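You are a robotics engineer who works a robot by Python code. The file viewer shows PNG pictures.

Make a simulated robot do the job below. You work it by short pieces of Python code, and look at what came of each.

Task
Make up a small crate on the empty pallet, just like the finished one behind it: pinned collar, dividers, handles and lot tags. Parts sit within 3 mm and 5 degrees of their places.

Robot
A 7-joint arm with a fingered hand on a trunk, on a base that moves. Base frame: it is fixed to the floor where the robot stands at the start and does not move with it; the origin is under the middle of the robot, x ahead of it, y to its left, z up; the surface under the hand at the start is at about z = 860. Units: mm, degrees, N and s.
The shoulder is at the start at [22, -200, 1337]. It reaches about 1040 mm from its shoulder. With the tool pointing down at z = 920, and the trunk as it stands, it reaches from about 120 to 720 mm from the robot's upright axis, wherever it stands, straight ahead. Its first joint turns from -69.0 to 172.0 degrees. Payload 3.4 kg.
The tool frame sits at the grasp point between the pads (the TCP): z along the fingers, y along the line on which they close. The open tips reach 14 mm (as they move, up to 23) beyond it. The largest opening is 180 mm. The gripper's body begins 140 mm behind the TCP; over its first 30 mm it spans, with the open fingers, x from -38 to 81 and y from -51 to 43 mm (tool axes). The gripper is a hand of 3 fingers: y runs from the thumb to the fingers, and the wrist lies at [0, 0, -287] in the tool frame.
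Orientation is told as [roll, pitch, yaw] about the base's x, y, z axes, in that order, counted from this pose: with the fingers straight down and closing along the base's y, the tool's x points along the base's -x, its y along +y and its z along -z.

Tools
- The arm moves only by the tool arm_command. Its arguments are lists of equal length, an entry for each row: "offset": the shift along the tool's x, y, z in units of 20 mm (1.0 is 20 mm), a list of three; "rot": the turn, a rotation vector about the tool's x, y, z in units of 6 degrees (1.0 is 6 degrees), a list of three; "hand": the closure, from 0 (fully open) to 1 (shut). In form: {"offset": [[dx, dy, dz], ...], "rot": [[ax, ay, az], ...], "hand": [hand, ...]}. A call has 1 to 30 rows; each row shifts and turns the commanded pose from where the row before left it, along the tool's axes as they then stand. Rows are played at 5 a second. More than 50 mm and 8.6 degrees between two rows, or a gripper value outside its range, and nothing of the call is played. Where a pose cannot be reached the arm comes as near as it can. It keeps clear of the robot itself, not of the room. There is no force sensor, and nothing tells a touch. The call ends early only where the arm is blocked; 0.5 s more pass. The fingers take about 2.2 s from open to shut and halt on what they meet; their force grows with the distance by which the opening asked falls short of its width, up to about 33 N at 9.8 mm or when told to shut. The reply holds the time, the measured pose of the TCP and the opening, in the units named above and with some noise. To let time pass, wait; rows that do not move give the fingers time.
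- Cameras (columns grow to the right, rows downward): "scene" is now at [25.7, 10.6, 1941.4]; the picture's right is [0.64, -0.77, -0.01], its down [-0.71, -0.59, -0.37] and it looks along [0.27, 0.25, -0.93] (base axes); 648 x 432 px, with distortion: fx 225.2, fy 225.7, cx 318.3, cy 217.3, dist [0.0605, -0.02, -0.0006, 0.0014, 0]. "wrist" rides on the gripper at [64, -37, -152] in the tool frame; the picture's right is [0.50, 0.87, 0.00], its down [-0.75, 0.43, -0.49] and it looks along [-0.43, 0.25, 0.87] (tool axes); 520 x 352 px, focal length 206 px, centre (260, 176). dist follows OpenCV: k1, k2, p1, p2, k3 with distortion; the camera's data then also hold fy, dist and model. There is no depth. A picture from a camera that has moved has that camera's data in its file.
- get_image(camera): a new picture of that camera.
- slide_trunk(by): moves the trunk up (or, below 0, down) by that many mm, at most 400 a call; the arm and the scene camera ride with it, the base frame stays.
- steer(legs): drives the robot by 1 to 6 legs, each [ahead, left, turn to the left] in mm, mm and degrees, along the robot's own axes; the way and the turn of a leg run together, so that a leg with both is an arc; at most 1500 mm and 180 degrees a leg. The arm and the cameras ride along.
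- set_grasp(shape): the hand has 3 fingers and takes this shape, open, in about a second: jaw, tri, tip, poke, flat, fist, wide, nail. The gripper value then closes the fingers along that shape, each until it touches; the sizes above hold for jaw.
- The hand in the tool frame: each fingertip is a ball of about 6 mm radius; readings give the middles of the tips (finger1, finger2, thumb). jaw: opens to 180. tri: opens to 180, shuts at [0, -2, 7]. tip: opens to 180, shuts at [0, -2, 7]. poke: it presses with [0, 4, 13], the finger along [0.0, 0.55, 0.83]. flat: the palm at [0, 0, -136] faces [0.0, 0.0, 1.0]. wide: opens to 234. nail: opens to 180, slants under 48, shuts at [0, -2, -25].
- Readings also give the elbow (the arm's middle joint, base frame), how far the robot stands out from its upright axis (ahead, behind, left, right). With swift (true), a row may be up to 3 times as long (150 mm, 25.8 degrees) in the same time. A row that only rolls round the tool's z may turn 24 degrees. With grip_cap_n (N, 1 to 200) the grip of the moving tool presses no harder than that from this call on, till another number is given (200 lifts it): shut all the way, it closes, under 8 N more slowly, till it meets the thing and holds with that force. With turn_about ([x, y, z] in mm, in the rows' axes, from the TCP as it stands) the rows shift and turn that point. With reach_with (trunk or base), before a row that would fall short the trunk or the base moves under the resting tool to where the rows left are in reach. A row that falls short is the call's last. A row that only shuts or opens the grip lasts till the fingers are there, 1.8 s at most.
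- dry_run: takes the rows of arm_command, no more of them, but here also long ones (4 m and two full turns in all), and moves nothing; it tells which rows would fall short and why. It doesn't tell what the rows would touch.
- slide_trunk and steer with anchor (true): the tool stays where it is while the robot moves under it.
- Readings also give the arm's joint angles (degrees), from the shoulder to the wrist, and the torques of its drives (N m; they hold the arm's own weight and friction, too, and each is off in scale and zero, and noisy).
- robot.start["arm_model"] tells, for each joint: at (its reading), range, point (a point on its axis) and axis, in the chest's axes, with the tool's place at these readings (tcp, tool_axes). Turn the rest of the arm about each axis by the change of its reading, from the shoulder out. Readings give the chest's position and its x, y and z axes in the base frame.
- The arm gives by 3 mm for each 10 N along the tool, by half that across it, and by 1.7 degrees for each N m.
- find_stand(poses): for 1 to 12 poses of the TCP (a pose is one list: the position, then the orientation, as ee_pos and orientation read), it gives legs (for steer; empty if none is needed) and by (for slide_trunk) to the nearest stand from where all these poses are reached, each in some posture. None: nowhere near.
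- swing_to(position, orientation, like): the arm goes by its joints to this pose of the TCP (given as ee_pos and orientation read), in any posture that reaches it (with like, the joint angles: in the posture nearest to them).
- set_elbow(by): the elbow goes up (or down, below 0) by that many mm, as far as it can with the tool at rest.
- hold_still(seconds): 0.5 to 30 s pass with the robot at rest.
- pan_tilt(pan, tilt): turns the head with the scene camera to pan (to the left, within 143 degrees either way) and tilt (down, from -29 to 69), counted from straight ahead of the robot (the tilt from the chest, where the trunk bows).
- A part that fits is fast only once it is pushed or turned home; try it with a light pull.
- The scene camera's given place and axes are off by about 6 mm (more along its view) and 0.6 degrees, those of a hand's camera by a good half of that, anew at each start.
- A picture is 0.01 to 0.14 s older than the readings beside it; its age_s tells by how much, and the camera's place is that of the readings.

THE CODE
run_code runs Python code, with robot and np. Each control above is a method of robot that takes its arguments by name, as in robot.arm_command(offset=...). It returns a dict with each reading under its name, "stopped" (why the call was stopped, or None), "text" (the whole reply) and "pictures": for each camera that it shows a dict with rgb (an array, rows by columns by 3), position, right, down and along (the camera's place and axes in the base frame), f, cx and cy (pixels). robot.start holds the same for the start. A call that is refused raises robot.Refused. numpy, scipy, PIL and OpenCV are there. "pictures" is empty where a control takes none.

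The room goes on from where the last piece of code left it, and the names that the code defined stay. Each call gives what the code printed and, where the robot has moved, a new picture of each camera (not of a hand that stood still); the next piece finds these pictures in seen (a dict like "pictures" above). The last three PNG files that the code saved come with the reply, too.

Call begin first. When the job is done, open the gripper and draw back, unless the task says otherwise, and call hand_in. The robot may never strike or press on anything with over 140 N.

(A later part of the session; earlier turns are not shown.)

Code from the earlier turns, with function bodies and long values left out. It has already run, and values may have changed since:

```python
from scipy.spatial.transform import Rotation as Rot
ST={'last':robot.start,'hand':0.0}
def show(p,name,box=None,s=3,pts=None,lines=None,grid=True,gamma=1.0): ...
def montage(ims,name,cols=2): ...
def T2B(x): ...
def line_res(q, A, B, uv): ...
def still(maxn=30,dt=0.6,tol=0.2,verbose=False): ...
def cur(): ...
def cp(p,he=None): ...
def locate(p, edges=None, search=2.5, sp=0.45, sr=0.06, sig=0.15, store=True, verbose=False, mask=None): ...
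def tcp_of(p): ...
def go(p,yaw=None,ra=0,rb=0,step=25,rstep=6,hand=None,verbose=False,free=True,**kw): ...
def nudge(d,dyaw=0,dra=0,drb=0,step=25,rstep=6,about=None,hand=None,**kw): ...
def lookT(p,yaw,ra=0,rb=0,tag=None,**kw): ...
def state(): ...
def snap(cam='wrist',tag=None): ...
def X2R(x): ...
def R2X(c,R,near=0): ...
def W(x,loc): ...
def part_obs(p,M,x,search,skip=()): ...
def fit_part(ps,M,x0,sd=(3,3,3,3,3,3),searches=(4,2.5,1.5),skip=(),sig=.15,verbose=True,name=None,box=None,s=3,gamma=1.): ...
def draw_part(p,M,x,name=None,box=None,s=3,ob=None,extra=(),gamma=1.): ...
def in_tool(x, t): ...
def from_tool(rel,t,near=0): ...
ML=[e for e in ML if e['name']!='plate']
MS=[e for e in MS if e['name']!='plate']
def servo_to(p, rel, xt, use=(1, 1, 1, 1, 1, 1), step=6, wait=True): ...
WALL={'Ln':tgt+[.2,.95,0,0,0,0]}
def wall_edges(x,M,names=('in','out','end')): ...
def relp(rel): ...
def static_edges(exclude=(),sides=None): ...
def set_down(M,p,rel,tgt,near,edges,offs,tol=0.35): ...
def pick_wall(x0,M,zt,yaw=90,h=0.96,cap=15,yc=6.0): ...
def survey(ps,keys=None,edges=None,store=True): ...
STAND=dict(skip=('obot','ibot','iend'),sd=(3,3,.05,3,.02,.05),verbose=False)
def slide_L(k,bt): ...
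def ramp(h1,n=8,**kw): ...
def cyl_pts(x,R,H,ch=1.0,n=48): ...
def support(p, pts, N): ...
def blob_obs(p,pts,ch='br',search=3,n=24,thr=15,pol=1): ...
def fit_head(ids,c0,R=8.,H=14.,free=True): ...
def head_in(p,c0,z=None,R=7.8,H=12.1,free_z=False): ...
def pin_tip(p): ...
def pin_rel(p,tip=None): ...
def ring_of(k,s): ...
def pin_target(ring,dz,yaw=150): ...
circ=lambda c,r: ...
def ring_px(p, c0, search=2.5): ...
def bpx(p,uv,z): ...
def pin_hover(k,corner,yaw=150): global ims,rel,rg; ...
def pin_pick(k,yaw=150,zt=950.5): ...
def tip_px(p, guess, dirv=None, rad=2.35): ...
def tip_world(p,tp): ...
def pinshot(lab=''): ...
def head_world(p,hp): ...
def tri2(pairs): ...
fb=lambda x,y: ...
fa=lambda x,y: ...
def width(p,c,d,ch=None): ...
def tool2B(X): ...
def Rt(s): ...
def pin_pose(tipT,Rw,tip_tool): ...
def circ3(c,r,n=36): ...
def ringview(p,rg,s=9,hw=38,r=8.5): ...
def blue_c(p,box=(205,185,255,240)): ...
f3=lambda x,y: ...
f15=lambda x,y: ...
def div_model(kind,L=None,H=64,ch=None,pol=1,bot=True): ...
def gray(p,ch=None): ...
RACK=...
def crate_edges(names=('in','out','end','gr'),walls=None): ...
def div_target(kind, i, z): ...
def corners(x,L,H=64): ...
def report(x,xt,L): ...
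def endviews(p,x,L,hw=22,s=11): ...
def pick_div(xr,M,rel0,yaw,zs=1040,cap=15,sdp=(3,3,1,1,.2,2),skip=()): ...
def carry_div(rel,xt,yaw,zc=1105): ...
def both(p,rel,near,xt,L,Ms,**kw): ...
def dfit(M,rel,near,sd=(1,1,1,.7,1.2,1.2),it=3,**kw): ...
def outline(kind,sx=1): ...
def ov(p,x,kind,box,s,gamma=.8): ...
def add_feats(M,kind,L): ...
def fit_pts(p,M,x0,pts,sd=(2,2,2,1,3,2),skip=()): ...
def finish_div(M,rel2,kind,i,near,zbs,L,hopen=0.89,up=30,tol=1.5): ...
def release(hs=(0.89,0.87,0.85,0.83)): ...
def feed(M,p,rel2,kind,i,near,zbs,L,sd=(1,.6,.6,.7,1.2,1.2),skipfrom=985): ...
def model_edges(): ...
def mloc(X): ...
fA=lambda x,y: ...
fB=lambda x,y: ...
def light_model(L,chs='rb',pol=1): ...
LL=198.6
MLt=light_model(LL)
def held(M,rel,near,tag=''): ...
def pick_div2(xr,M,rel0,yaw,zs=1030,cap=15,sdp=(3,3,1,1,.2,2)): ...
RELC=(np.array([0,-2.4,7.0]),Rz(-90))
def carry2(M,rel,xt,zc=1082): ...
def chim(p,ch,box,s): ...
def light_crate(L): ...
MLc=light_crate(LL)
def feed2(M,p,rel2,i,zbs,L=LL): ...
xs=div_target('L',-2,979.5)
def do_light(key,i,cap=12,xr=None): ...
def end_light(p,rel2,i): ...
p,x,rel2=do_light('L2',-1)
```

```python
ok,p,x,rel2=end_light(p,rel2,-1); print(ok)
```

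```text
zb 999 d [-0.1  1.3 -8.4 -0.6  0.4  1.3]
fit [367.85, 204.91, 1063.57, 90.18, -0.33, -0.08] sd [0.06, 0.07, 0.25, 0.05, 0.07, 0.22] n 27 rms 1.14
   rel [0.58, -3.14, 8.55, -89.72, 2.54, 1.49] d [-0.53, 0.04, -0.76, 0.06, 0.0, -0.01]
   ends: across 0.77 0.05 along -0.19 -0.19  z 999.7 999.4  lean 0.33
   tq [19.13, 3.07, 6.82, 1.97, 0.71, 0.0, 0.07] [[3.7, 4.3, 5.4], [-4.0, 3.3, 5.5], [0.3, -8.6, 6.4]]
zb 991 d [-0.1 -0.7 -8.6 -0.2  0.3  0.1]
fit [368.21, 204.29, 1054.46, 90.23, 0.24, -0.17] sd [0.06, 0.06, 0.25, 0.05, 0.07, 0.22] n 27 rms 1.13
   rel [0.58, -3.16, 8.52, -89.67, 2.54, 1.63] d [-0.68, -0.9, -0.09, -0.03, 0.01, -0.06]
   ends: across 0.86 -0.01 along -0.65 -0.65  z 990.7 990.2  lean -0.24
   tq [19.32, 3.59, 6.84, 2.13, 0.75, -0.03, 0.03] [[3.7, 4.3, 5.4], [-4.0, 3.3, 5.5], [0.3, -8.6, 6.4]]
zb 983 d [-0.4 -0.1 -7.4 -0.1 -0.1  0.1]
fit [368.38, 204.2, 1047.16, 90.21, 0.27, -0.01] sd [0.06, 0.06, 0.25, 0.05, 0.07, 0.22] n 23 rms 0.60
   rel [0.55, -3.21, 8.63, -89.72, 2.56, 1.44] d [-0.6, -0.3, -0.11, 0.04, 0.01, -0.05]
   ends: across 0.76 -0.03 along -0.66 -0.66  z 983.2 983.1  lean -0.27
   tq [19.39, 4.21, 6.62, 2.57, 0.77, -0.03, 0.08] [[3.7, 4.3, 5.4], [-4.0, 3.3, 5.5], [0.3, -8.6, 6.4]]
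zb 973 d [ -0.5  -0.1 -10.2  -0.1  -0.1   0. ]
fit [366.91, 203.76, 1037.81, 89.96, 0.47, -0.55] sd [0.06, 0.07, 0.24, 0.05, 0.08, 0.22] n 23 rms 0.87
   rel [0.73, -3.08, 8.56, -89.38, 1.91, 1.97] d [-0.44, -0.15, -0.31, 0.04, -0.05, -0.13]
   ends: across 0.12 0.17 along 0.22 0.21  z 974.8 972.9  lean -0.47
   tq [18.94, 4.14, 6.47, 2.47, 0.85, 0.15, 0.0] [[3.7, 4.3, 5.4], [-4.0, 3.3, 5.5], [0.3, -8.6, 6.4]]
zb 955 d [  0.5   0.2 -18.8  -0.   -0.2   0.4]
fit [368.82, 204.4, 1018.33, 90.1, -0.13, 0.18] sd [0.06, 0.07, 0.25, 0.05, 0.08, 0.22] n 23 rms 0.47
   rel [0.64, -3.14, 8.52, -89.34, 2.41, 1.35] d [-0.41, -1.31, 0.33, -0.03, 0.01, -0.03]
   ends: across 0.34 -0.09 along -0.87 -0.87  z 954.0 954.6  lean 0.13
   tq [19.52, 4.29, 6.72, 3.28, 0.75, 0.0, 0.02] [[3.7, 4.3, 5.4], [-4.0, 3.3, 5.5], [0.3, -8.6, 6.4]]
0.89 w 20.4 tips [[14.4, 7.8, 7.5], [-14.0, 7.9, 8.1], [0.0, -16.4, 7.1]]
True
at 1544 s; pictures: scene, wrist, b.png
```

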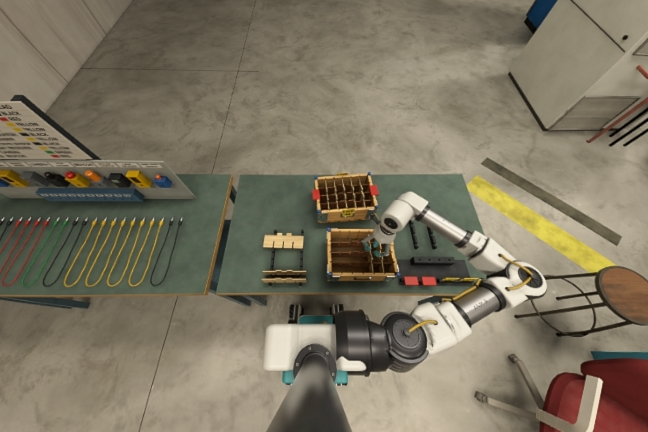

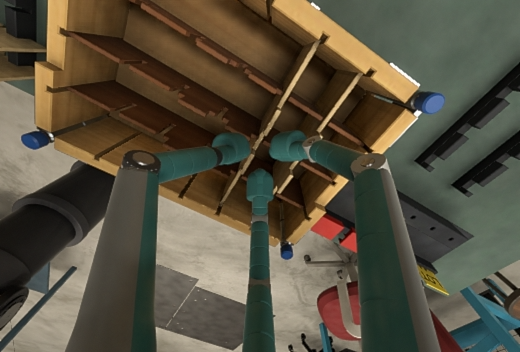

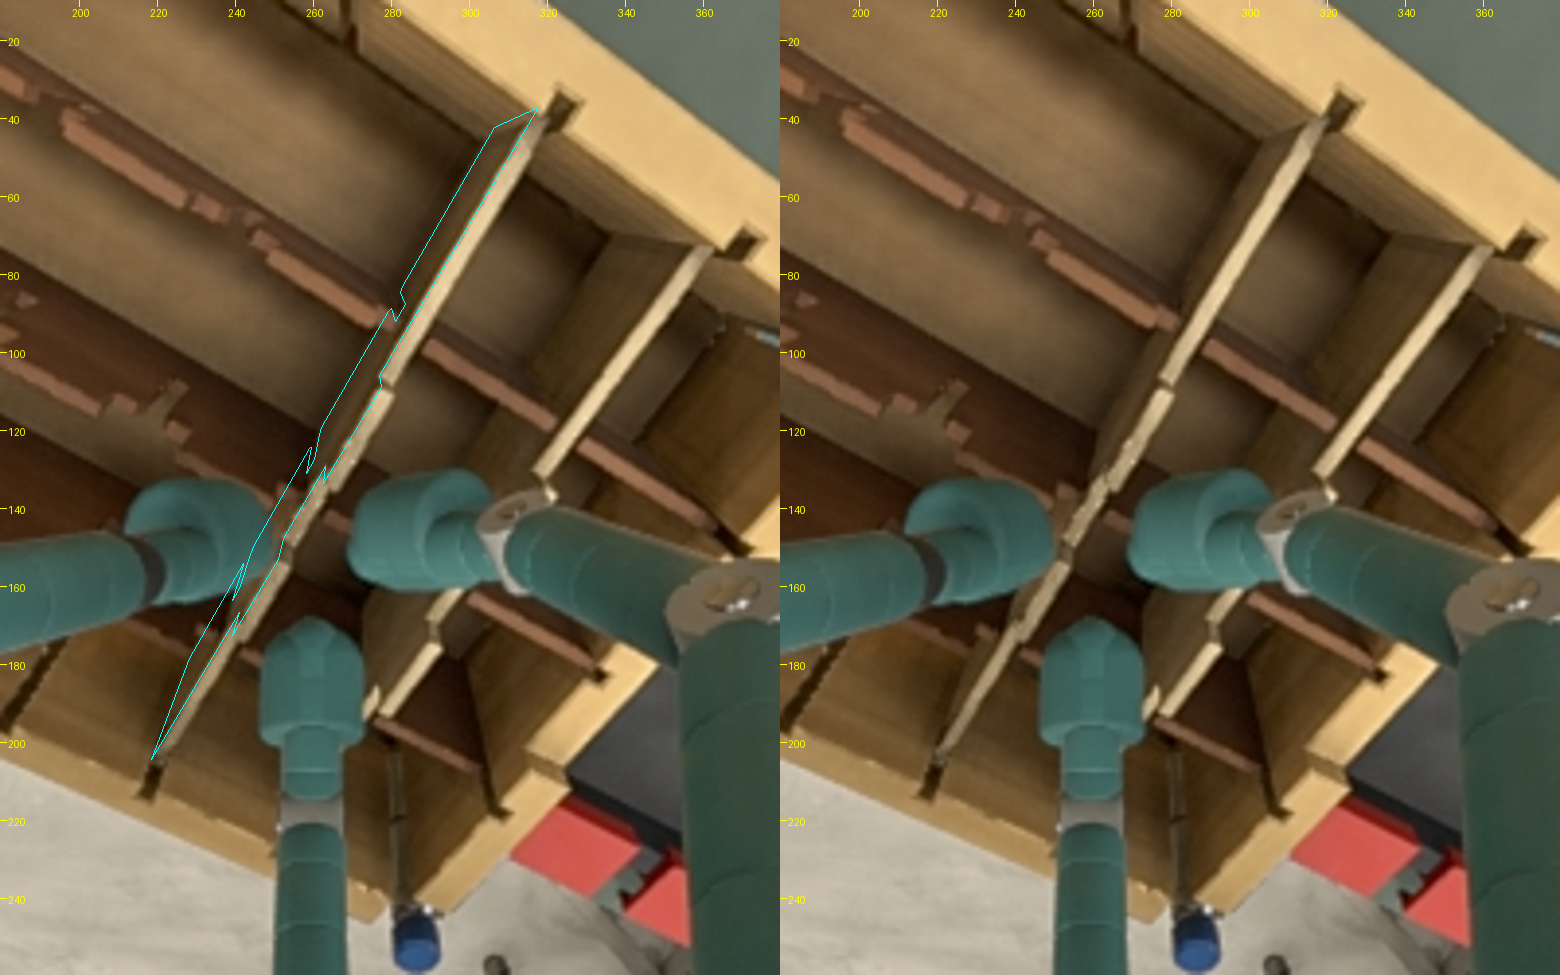

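```python
p,x,rel2=do_light('L3',0)
c=corners(x,LL)
if abs(c[0,2]-c[1,2])<9: ok,p,x,rel2=end_light(p,rel2,0); print(ok)
```

```text
t 1555.3 [291.3 601.7 961.9  90.    0.1   0. ] off [-0.   1.5 -0.1  0.   0.1  0. ] j [77, 4, -91, 106, -104, 92, 102]
fit [293.85, 600.36, 930.99, -0.01, 0.0, -0.49] sd [0.12, 0.26, 0.65, 0.05, 0.18, 0.09] n 24 rms 0.77
  hover rel [-0.82, -2.26, -30.41, -90.0, -0.45, 0.04]
  mid rel [-0.52, -2.03, -7.72, -90.02, -0.51, -0.07]
  down rel [-0.14, -1.8, 6.84, -90.03, -0.59, -0.12]
   grip w 9.2 [[3.5, 2.7, 5.0], [-3.0, 3.2, 4.8], [-0.6, -8.9, 6.2]] rel [-1.05, -2.72, 6.78, -90.1, 0.96, -0.56]
   lift w 9.2 [[3.5, 2.7, 5.0], [-3.0, 3.2, 4.8], [-0.6, -8.9, 6.2]] rel [-0.87, -2.86, 7.09, -89.91, 1.24, -0.64]
   lift2 w 9.2 [[3.5, 2.7, 5.0], [-3.0, 3.2, 4.8], [-0.6, -8.9, 6.2]] rel [-0.54, -2.99, 7.54, -89.86, 1.37, -0.51]
   up w 9.2 [[3.5, 2.7, 5.0], [-3.0, 3.2, 4.8], [-0.6, -8.9, 6.2]] rel [-0.48, -3.1, 7.99, -89.84, 1.46, -0.48]
   turned w 9.2 [[3.5, 2.7, 5.0], [-3.0, 3.2, 4.8], [-0.6, -8.9, 6.2]] rel [-0.93, -3.19, 8.23, -90.1, 1.59, -1.2]
t 1585.7 [ 368.   249.6 1064.5  180.1    1.4   -1.1] off [ 0.9  2.4  1.5  0.  -0.2  0.1] j [80, 65, -78, 125, -92, 93, -30]
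 w 9.2 tips [[3.5, 2.7, 5.0], [-3.0, 3.2, 4.8], [-0.6, -8.9, 6.2]]
fit [367.48, 251.45, 1073.41, 90.22, -0.46, -1.67] sd [0.05, 0.07, 0.25, 0.05, 0.07, 0.21] n 27 rms 1.20
   rel [-0.37, -3.5, 9.23, -89.74, 1.91, 0.55] d [-0.84, -0.56, -0.26, -0.02, -0.0, -0.08]
   ends: across 1.23 0.37 along -1.47 -1.56  z 1012.3 1006.6  lean 0.46
zb 999 d [  0.1  -1.1 -10.4  -0.2   0.4   1.3]
fit [367.46, 249.32, 1062.09, 90.31, -0.22, -0.69] sd [0.06, 0.07, 0.25, 0.05, 0.07, 0.22] n 28 rms 1.23
   rel [-0.35, -3.51, 9.25, -89.7, 1.9, 0.65] d [-0.62, -0.34, 0.05, 0.0, 0.01, -0.12]
   ends: across -0.48 -1.65 along -0.40 -0.42  z 999.3 996.9  lean 0.22
   tq [20.95, 2.02, 6.74, 2.46, 0.66, -0.09, 0.07] [[3.5, 2.7, 5.0], [-3.0, 3.2, 4.8], [-0.6, -8.9, 6.2]]
zb 991 d [ 0.2  0.8 -7.1 -0.3  0.2  0.5]
fit [367.85, 249.71, 1055.18, 89.9, 0.7, 1.0] sd [0.06, 0.07, 0.29, 0.05, 0.07, 0.23] n 28 rms 1.18
   rel [-0.71, -3.32, 8.93, -89.59, 1.48, -0.47] d [-0.57, -0.07, -0.5, 0.01, -0.06, -0.08]
   ends: across 0.24 0.49 along 1.10 1.07  z 989.5 992.9  lean -0.70
   tq [20.5, 2.86, 6.2, 2.79, 0.83, 0.1, 0.0] [[3.5, 2.7, 5.0], [-3.0, 3.2, 4.8], [-0.6, -8.9, 6.2]]
zb 983 d [ 0.1  0.2 -8.2  0.  -0.4 -0.7]
fit [369.4, 250.35, 1046.46, 90.09, 0.33, 5.09] sd [0.23, 0.12, 0.58, 0.12, 0.08, 0.63] n 23 rms 0.68
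   rel [-1.98, -3.15, 8.33, -89.42, 1.46, -4.96] d [-0.32, 0.21, 0.73, 0.01, 0.07, -0.16]
   ends: across 0.80 0.36 along 4.50 3.72  z 973.9 991.5  lean -0.32
   tq [19.39, 2.75, 5.64, 3.92, 1.39, 0.47, 0.01] [[5.0, 2.5, 4.5], [-3.0, 3.2, 4.8], [0.4, -7.9, 6.3]]
CHECK
False
at 1592 s; pictures: scene, wrist, a.png, b.png
```

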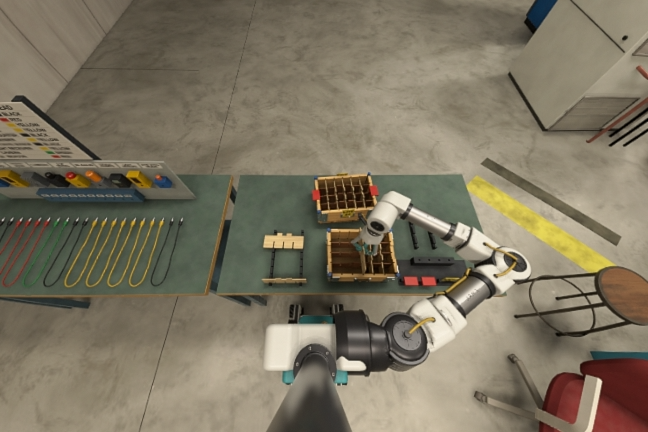

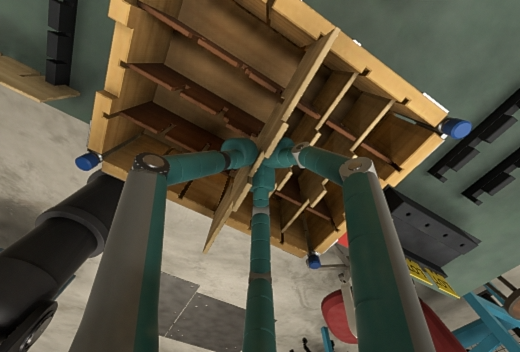

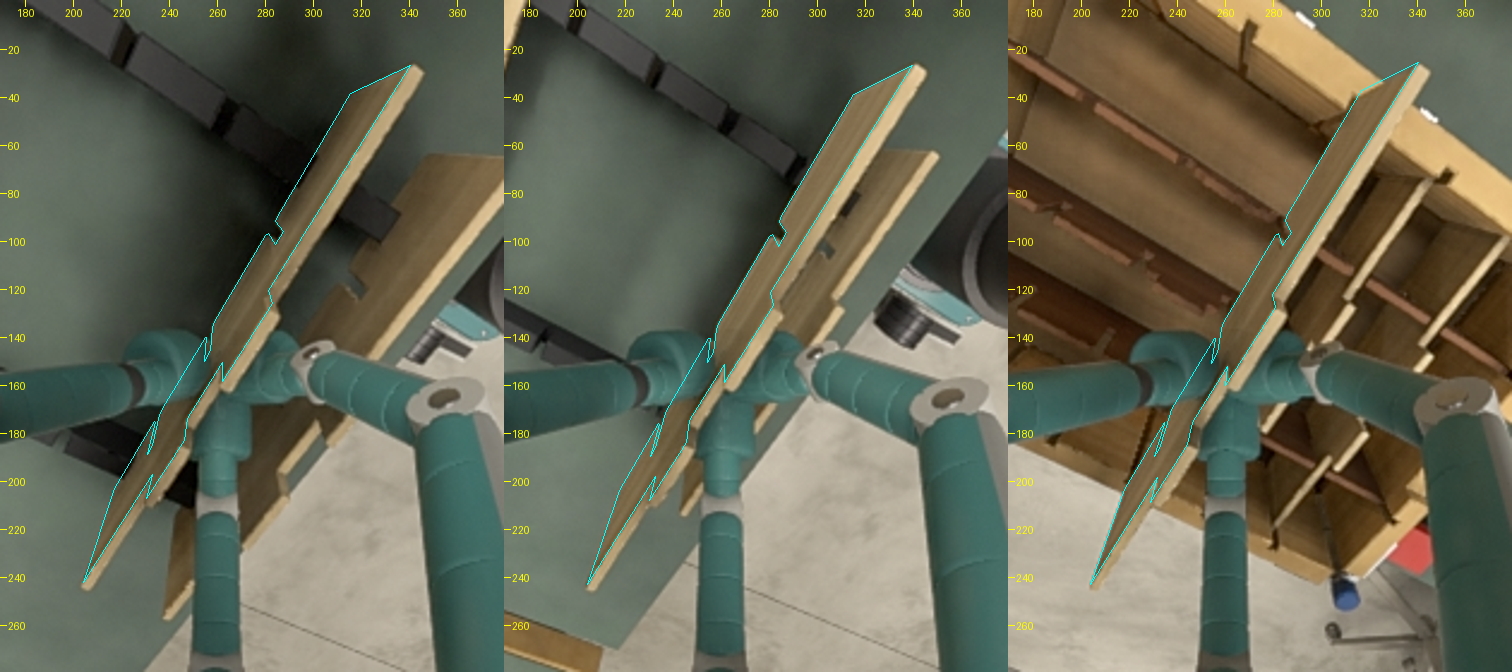

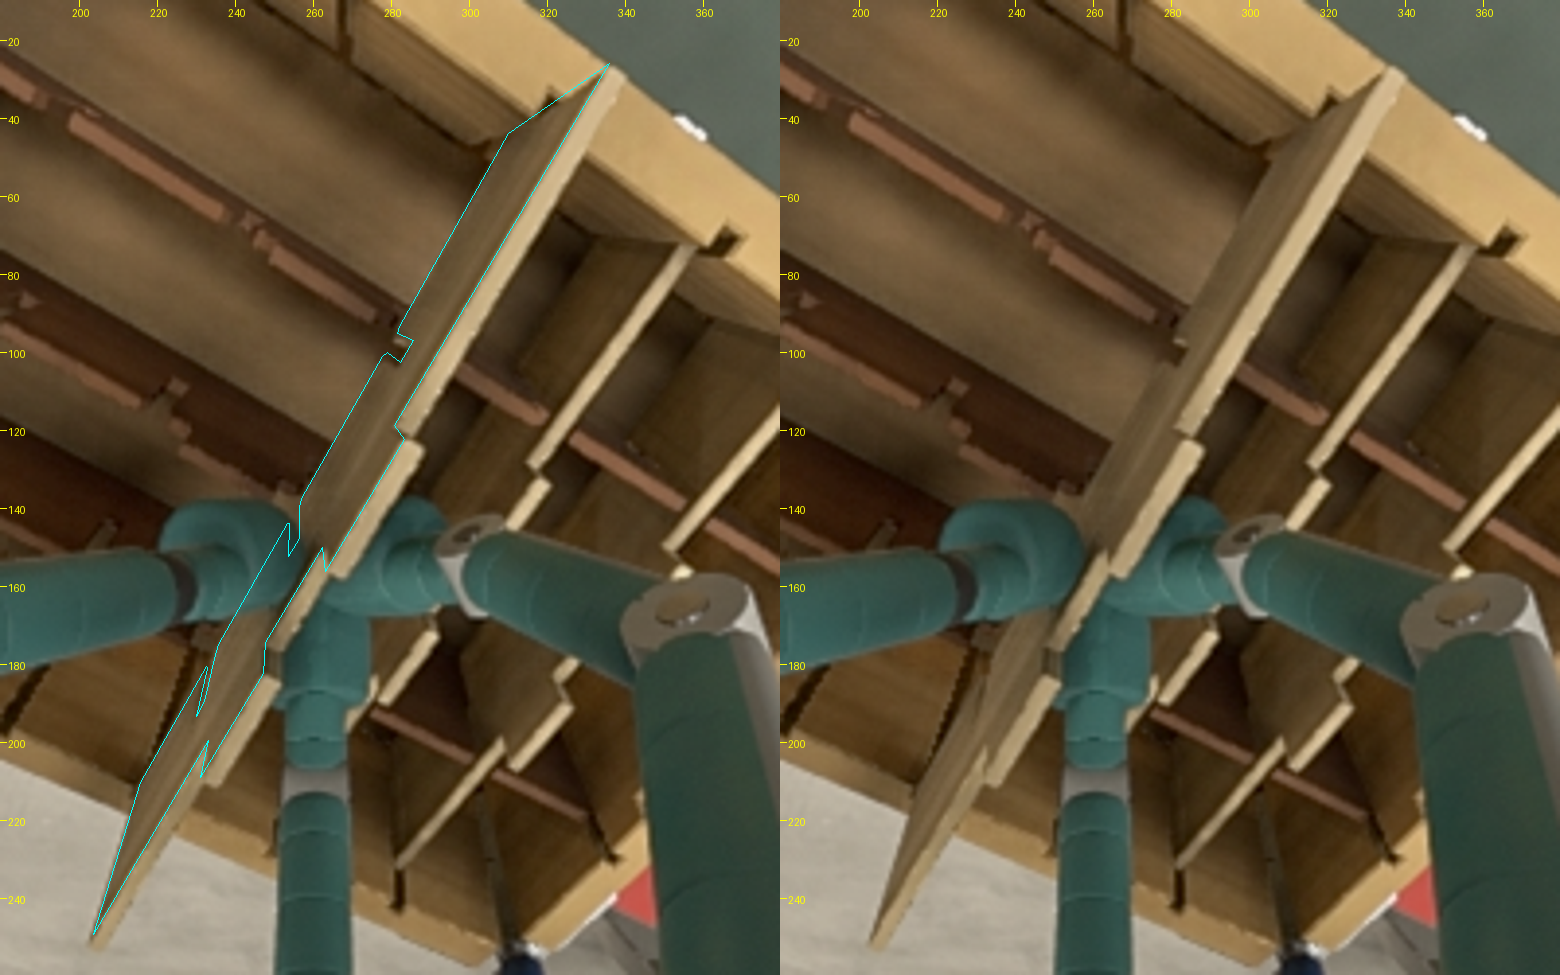

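```python
nudge([0,0,26],step=4); still(dt=.5); state()
p,x,rel2=dfit(MLc,rel2,90,sd=(2,2,2,1,1,3)); report(x,div_target('L',0,1070),LL)
xt=div_target('L',0,995.3+64+8); servo_to(p,rel2,xt,step=4)
p,x,rel2=dfit(MLc,rel2,90); report(x,xt,LL)
for k in WALL: print(k,fit_part(p,ML if k[0]=='L' else MS,WALL[k],searches=(2,1.5),**STAND).round(2)-WALL[k].round(2))
draw_part(p,MLc,x,'a.png',(180,10,380,260),5,ob=None,gamma=.8)
```

```text
t 1595.3 tcp [ 367.   247.4 1063.   179.6    1.8    0.1] cmd [ 367.7  247.8 1063.7  179.6    1.7    0. ] w 9.2 tips [[3.1, 2.3, 4.8], [-3.0, 3.2, 4.8], [0.2, -9.1, 5.8]] tq [20.73, 2.64, 6.81, 1.93, 0.71, -0.05, 0.03]
fit [369.93, 249.76, 1067.09, 89.76, 0.34, 2.01] sd [0.06, 0.09, 0.44, 0.04, 0.08, 0.22] n 26 rms 0.91
   rel [-2.82, -2.21, 3.66, -89.72, 1.48, -1.92] d [0.49, 0.0, 0.22, 0.01, -0.02, -0.06]
   ends: across -0.35 0.36 along 0.20 0.08  z 999.6 1006.6  lean -0.34
fit [368.55, 249.99, 1067.44, 90.14, -0.03, 0.65] sd [0.07, 0.08, 0.39, 0.04, 0.07, 0.18] n 27 rms 0.92
   rel [-3.28, -2.14, 3.41, -89.88, 1.41, -2.69] d [-0.34, 0.0, -0.04, 0.03, 0.04, -0.08]
   ends: across 0.11 -0.45 along 0.01 -0.01  z 1002.3 1004.6  lean 0.03
Ln [-1.  -0.1  0.   0.3  0.   0. ]
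Lf [ 0. -0.  0.  0.  0.  0.]
Sr [-1.   0.3  0.  -0.3  0.  -0. ]
Sl [-1.   0.   0.   0.1  0.   0. ]
at 1597 s; pictures: scene, wrist, a.png
```

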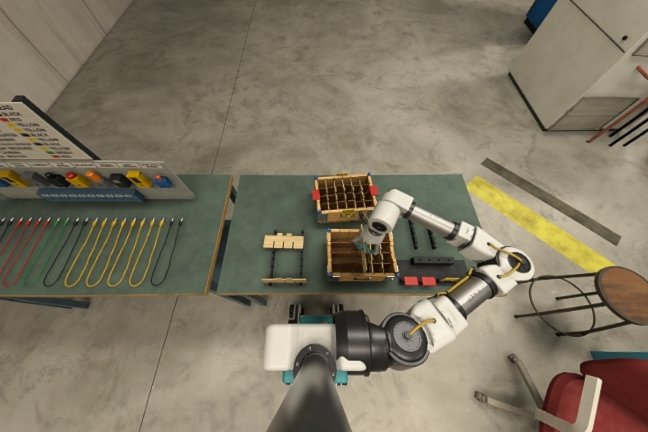

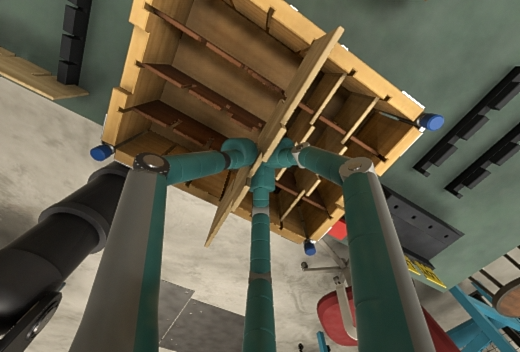

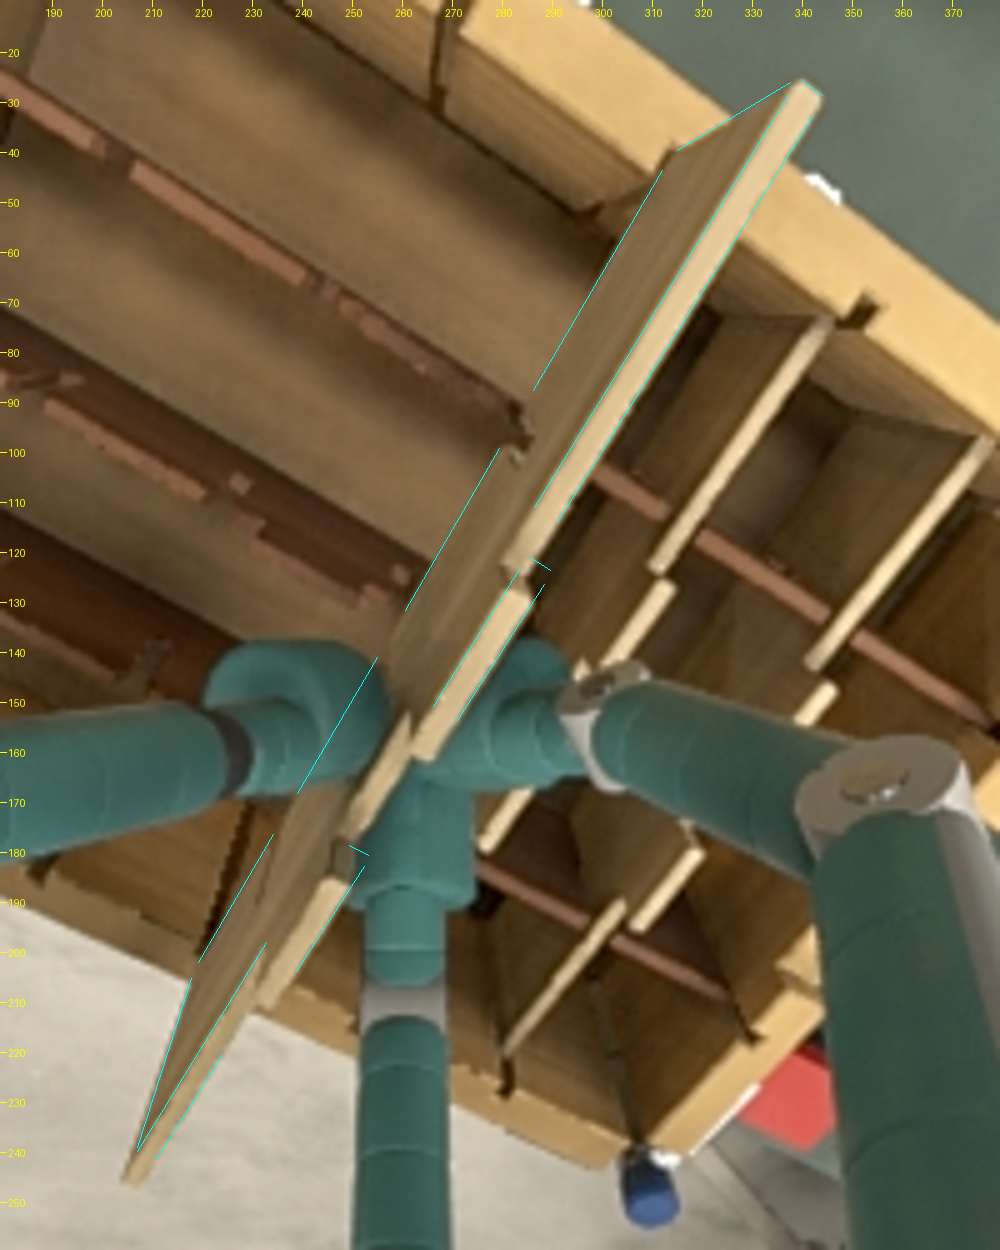

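```python
def score(p,M,x,skip=()):
    q=cp(p); R=X2R(x); s=0
    for e,uv,w in part_obs(p,M,x,1.5,skip):
        r=line_res(q,*T2B(e['P'][:2]@R.T+x[:3]),uv); s+=np.exp(-(r/.5)**2).mean()*(2 if e['name'] in ('eend','tend') else 1)
    return s
def multi(p,M,rel,near,tilts=(-4,-2,0,2,4),skip=(),piv=(0,0,-14)):
    t=tcp_of(p); x0=from_tool(rel,t,near); res=[]
    for dt in tilts:
        R0_=X2R(x0); R1=R0_@Rot.from_rotvec([np.radians(dt),0,0]).as_matrix(); c=x0[:3]+R0_@np.array(piv)-R1@np.array(piv)
        x=R2X(c,R1,near)
        for i in range(2): x=fit_part(p,M,x,sd=(1,1,1,1,1,1.5),searches=(3,1.5) if i==0 else (1.5,),verbose=False,skip=skip)
        res.append((score(p,M,x,skip),x))
    res.sort(key=lambda r:-r[0]); print('   multi',[(round(s,1),round(x[5],1)) for s,x in res]); x=res[0][1]
    r=in_tool(x,t); print('   rel',relp(r)); return x,r
xg=np.array([-0.5,-3.2,8.5,-89.6,1.5,-1.5]); relg=(xg[:3],X2R(xg))
x,rel2=multi(p,MLc,relg,90); report(x,xt,LL)
draw_part(p,MLc,x,'a.png',(180,10,380,260),5,ob=None,gamma=.8)
```

```text
multi [(np.float64(16.2), np.float64(-1.7)), (np.float64(16.2), np.float64(-1.7)), (np.float64(16.2), np.float64(-1.7)), (np.float64(16.1), np.float64(-1.7)), (np.float64(14.5), np.float64(0.7))]
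   rel [-0.66, -3.41, 9.14, -89.4, 1.87, -0.31]
   ends: across 1.51 -0.62 along 0.22 0.12  z 1012.1 1006.1  lean 0.49
at 1597 s; pictures: a.png
```

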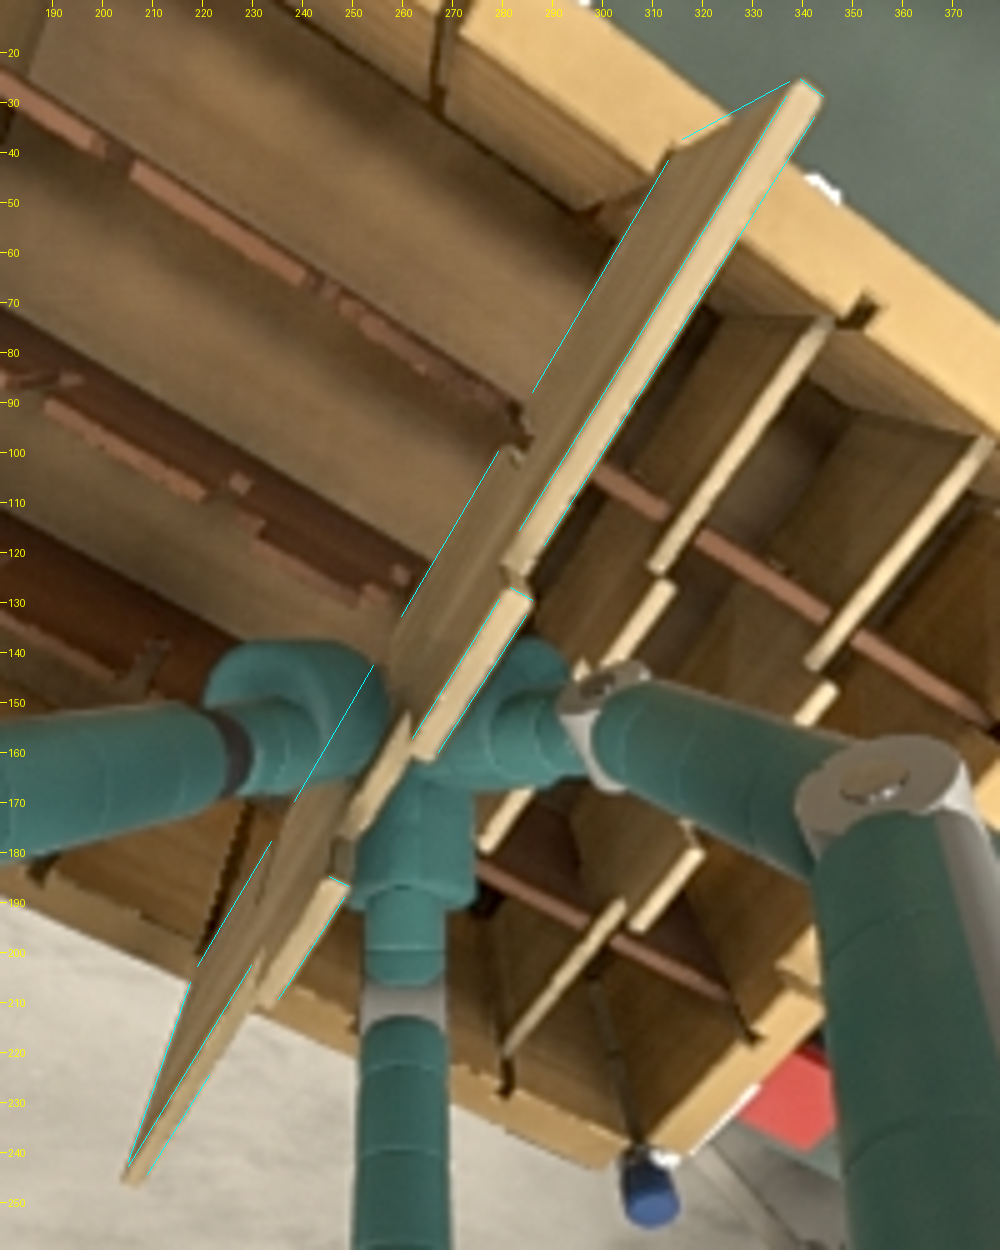

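```python
def light_crate2(L):
    M=[e for e in light_crate(L) if e['name']!='tend']
    for e in M:
        if e['name']=='end' and e['P'][0,1]<0: e['P'][0,2]=-30; e['pol']=-1; e['w']=1.5
        if e['name']=='eend':
            s=np.sign(e['P'][2,1]-e['P'][0,1]); e['P'][:2,1]-=0.3*s; e['w']=1.5
    return M
MLc2=light_crate2(LL)
x,rel2=multi(p,MLc2,relg,90,tilts=(-2,0,2)); report(x,xt,LL); print(fit_part.sd)
draw_part(p,MLc2,x,'a.png',(180,10,380,260),5,ob=None,gamma=.8)
```

```text
multi [(np.float64(14.6), np.float64(-1.3)), (np.float64(13.9), np.float64(-1.2)), (np.float64(13.8), np.float64(-1.2))]
   rel [0.13, -3.16, 8.05, -89.47, 1.78, -0.78]
   ends: across 1.27 -0.61 along 1.47 1.41  z 1010.2 1005.8  lean 0.39
[0.1 0.1 0.5 0.  0.1 0.2]
at 1597 s; pictures: a.png
```

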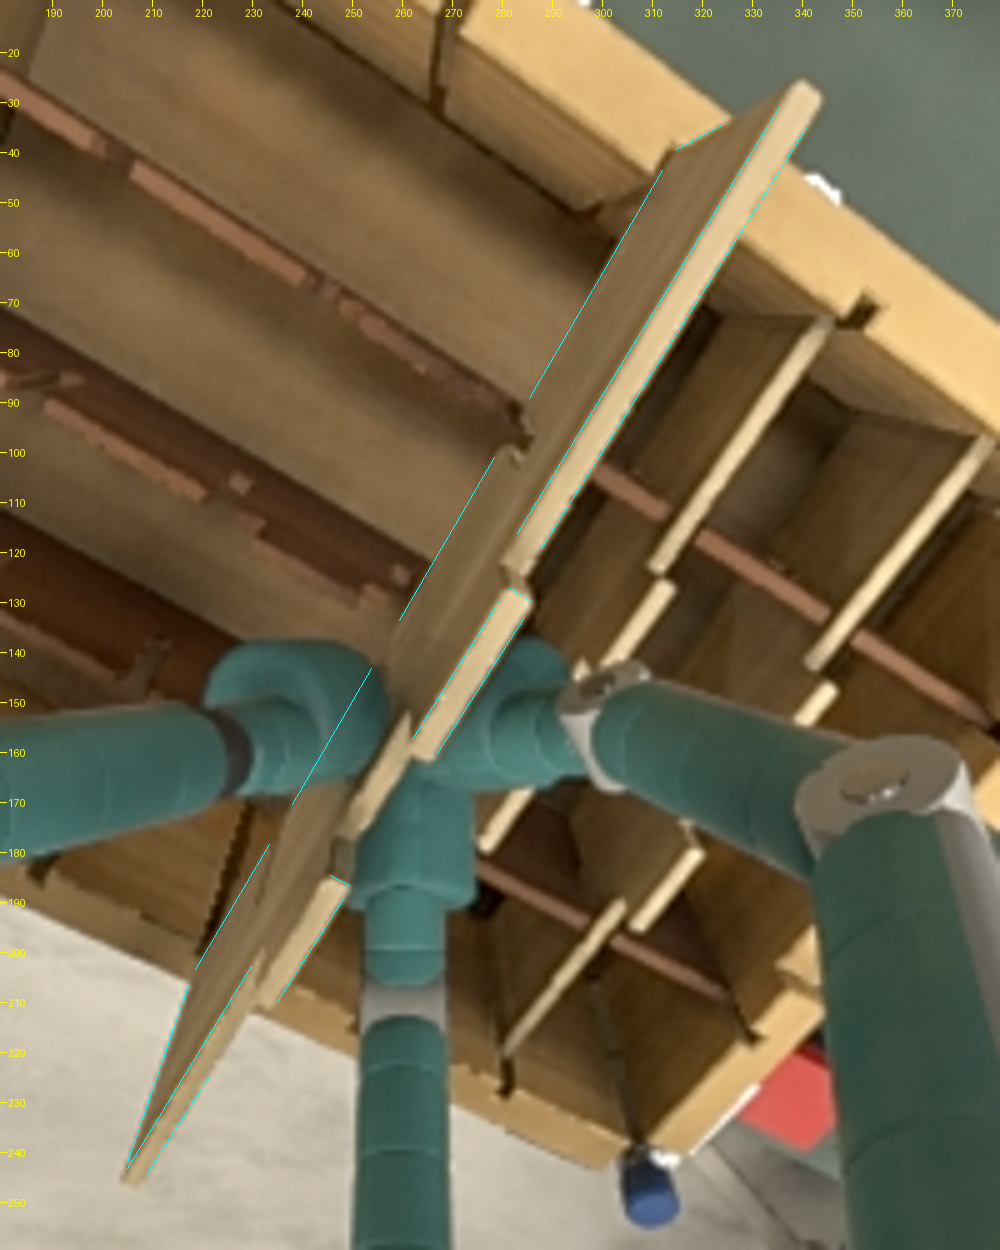

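```python
MLc=MLc2
def feed2(M,p,rel2,i,zbs,L=LL):
    for zb in zbs:
        xt=div_target('L',i,zb+64); d=servo_to(p,rel2,xt,use=(.9,.9,1,0.8,0.8,0.8) if zb>985 else (.6,.6,1,.5,.5,.4),step=3 if zb>960 else 4); print('zb',zb,'d',d)
        p,x,rel2=dfit(M,rel2,90,sd=(1,1,1,1,1,1.5) if zb>985 else (.5,.5,.5,1,1,1),it=2,skip=() if zb>985 else ('end',)); e=report(x,xt,L); print('   tq',ST['last']['joint torques'],ST['last']['fingertips'])
        c=corners(x,L)
        if abs(c[0,2]-c[1,2])>5 or abs(x[2]-xt[2])>3 or np.abs(e[:,0]).max()>2 or np.abs(e[:,1]).max()>2.5: print('CHECK'); return False,p,x,rel2
    return True,p,x,rel2
def end_light(p,rel2,i):
    zend=944 if abs(i)==2 else 955
    ok,p,x,rel2=feed2(MLc,p,rel2,i,(1001,997,991,986,974,zend))
    if ok:
        release(); nudge([0,0,22],step=8); still(dt=.5)
        p=snap(); locate(p,crate_edges(('in','out','gr')),search=2.0); x=div_target('L',i,979.5)
    montage([ov(p,x,'L',(180,10,380,260),3.9),show(p,None,box=(180,10,380,260),s=3.9,gamma=.8)],'b.png',2)
    return ok,p,x,rel2
ok,p,x,rel2=end_light(p,rel2,0); print(ok)
```

```text
zb 1001 d [ 2.4 -0.6 -7.  -0.4  0.3  1. ]
fit [367.93, 249.96, 1065.81, 90.04, -0.35, -0.02] sd [0.15, 0.11, 0.51, 0.05, 0.07, 0.21] n 27 rms 0.94
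   rel [0.1, -3.21, 8.24, -89.49, 1.82, -0.82] d [-0.49, -0.28, 0.04, 0.01, 0.03, -0.16]
   ends: across -0.45 -0.66 along -0.13 -0.13  z 1001.8 1001.8  lean 0.35
   tq [19.93, 2.17, 6.14, 2.09, 0.54, -0.12, 0.05] [[3.1, 2.3, 4.8], [-3.0, 3.2, 4.8], [0.2, -9.1, 5.8]]
zb 997 d [-0.1  0.2 -4.8 -0.   0.3  0. ]
fit [366.82, 249.72, 1058.47, 90.21, 0.24, -0.7] sd [0.14, 0.11, 0.58, 0.04, 0.08, 0.21] n 27 rms 0.91
   rel [0.15, -2.8, 6.6, -89.32, 1.71, -0.12] d [-0.65, -0.82, 0.54, -0.03, 0.05, -0.08]
   ends: across 0.25 -0.54 along 0.23 0.22  z 995.7 993.3  lean -0.24
   tq [20.04, 2.8, 6.74, 2.36, 0.69, 0.02, 0.06] [[3.1, 2.3, 4.8], [-3.0, 3.2, 4.8], [0.2, -9.1, 5.8]]
zb 991 d [ 0.8  0.3 -3.5 -0.2 -0.2  0.6]
fit [367.92, 249.81, 1055.14, 89.94, 0.17, -0.29] sd [0.14, 0.1, 0.5, 0.04, 0.08, 0.19] n 26 rms 0.82
   rel [0.28, -2.64, 5.87, -89.18, 1.59, -0.1] d [0.05, -0.08, -0.26, 0.02, 0.01, -0.06]
   ends: across -0.20 -0.08 along -0.41 -0.42  z 991.6 990.6  lean -0.17
   tq [20.8, 3.12, 6.37, 2.48, 0.7, -0.01, 0.06] [[3.1, 2.3, 4.8], [-3.0, 3.2, 4.8], [0.2, -9.1, 5.8]]
zb 986 d [-0.1  0.3 -5.1  0.  -0.1  0.2]
fit [367.48, 250.19, 1050.6, 89.87, 0.08, -0.28] sd [0.15, 0.1, 0.52, 0.04, 0.08, 0.21] n 26 rms 0.96
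   rel [0.23, -2.69, 6.01, -89.25, 1.65, -0.07] d [-0.53, -0.45, 0.1, 0.0, 0.03, -0.08]
   ends: across -0.04 0.32 along 0.04 0.04  z 987.1 986.1  lean -0.08
   tq [21.31, 2.44, 6.57, 2.5, 0.73, -0.03, 0.02] [[3.1, 2.3, 4.8], [-3.0, 3.2, 4.8], [0.2, -8.2, 5.5]]
zb 974 d [  0.2  -0.  -12.6   0.   -0.    0.1]
fit [367.78, 250.64, 1037.62, 89.83, -0.03, 0.91] sd [0.26, 0.1, 0.46, 0.11, 0.08, 0.6] n 23 rms 0.69
   rel [0.57, -2.81, 6.52, -89.3, 1.79, -1.3] d [-0.19, 0.16, 0.47, 0.05, 0.03, -0.06]
   ends: across 0.21 0.73 along 1.06 1.04  z 972.1 975.2  lean 0.04
   tq [20.71, 3.11, 6.68, 2.94, 0.65, -0.03, 0.03] [[3.1, 2.3, 4.8], [-3.0, 3.2, 4.8], [0.2, -8.2, 5.5]]
zb 955 d [  0.1  -0.3 -18.6   0.1   0.   -0.4]
fit [367.89, 250.51, 1019.59, 89.8, -0.08, 1.3] sd [0.27, 0.09, 0.41, 0.14, 0.11, 0.68] n 21 rms 0.67
   rel [0.93, -2.97, 7.27, -89.33, 1.88, -1.69] d [-0.53, -0.02, 0.0, 0.08, 0.02, -0.09]
   ends: across -0.01 0.59 along 1.41 1.36  z 953.4 957.9  lean 0.08
   tq [20.8, 3.58, 6.42, 3.48, 0.6, -0.1, 0.04] [[3.1, 2.3, 4.8], [-3.0, 3.2, 4.8], [0.2, -8.2, 5.5]]
0.89 w 20.3 tips [[14.2, 7.6, 7.1], [-14.3, 7.6, 7.1], [0.0, -16.0, 7.1]]
True
at 1614 s; pictures: scene, wrist, b.png
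```

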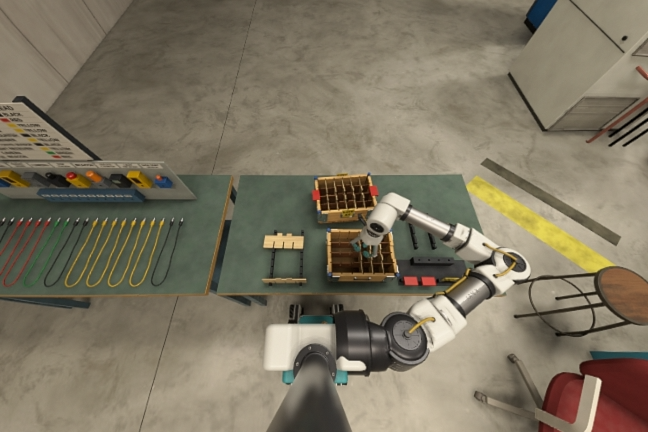

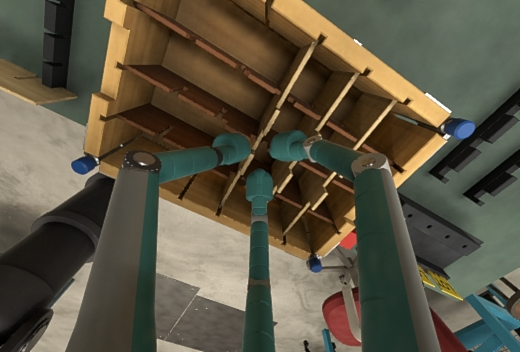

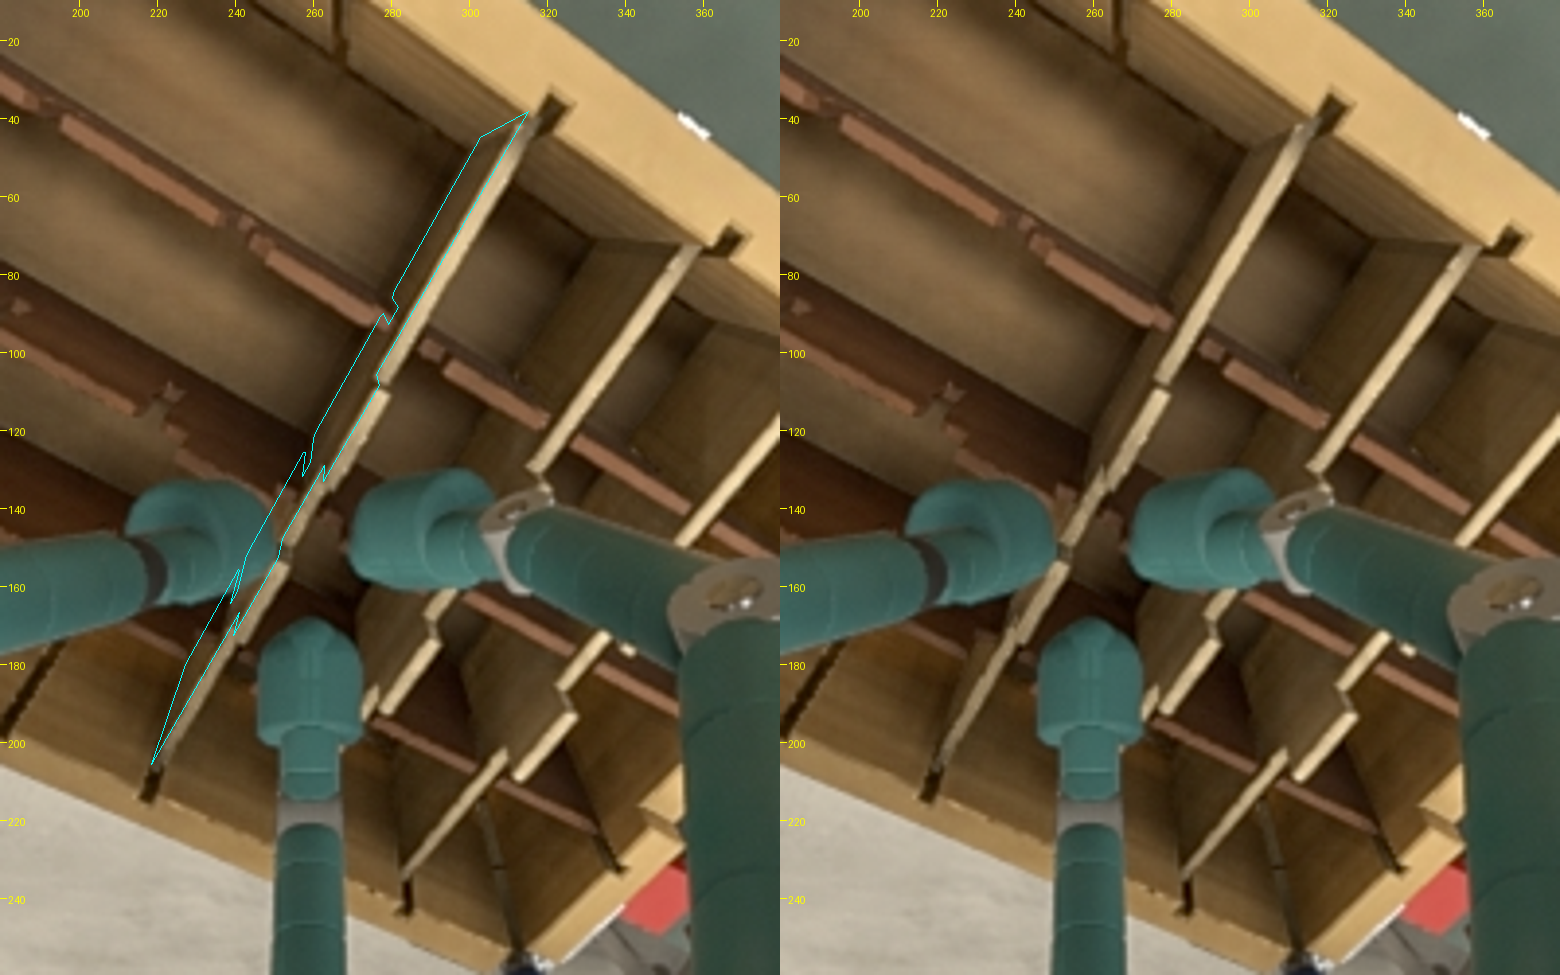

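```python
def survey(poses=(([375,250,1085],150,0,-15),([400,190,1070],150,0,-10),([400,320,1070],150,0,-10),([335,250,1070],150,0,0)),update=True):
    t=cur()
    if t[2]<1060: go([t[0],t[1],1065],t[3],0,0)
    Vs=[lookT(*ps,hand=0) for ps in poses]
    W0={k:w.copy() for k,w in WALL.items()}
    for it in range(3):
        for k in WALL: WALL[k]=fit_part(Vs,ML if k[0]=='L' else MS,WALL[k],searches=(2,1.5),**STAND)
        for v in Vs: locate(v,crate_edges(('in','out','gr')),search=1.8)
    for k in WALL: print(k,WALL[k][:4].round(2),'change',(WALL[k]-W0[k])[[0,1,3]].round(2))
    print([v['d'][:3].round(2).tolist() for v in Vs])
    return Vs
V3=survey()
show(V3[0],'a.png',box=(110,40,410,250),s=5,gamma=.8)
```

```text
431 None t 1617.7 [ 374.   250.1 1084.8  150.3   -0.3  -15. ] j [82, 67, -74, 136, -101, 93, 7]
432 None t 1619.8 [ 399.1  190.2 1069.2  150.    -0.1  -10.3] j [78, 74, -72, 127, -98, 90, -8]
433 None t 1622.5 [ 400.4  318.3 1069.9  150.2    0.2   -9.7] j [80, 51, -73, 126, -100, 99, 12]
434 None t 1624.9 [ 334.8  250.  1071.3  150.     0.     0. ] j [79, 64, -72, 130, -89, 99, 5]
Ln [264.8 249.6 995.4   0.1] change [ 0.1 -0.6  0.1]
Lf [471.1 250.1 995.4 179.9] change [ 0.2 -0.   0.2]
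Sr [367.3 106.2 995.4  89.9] change [-0.5  0.2 -0.2]
Sl [367.2 392.9 995.3 -89.7] change [-0.9 -0.4  0.2]
[[-0.29, 0.05, -0.29], [0.02, -0.48, 0.65], [0.21, 0.23, 0.27], [0.02, 0.02, -0.22]]
at 1625 s; pictures: scene, wrist, a.png
```

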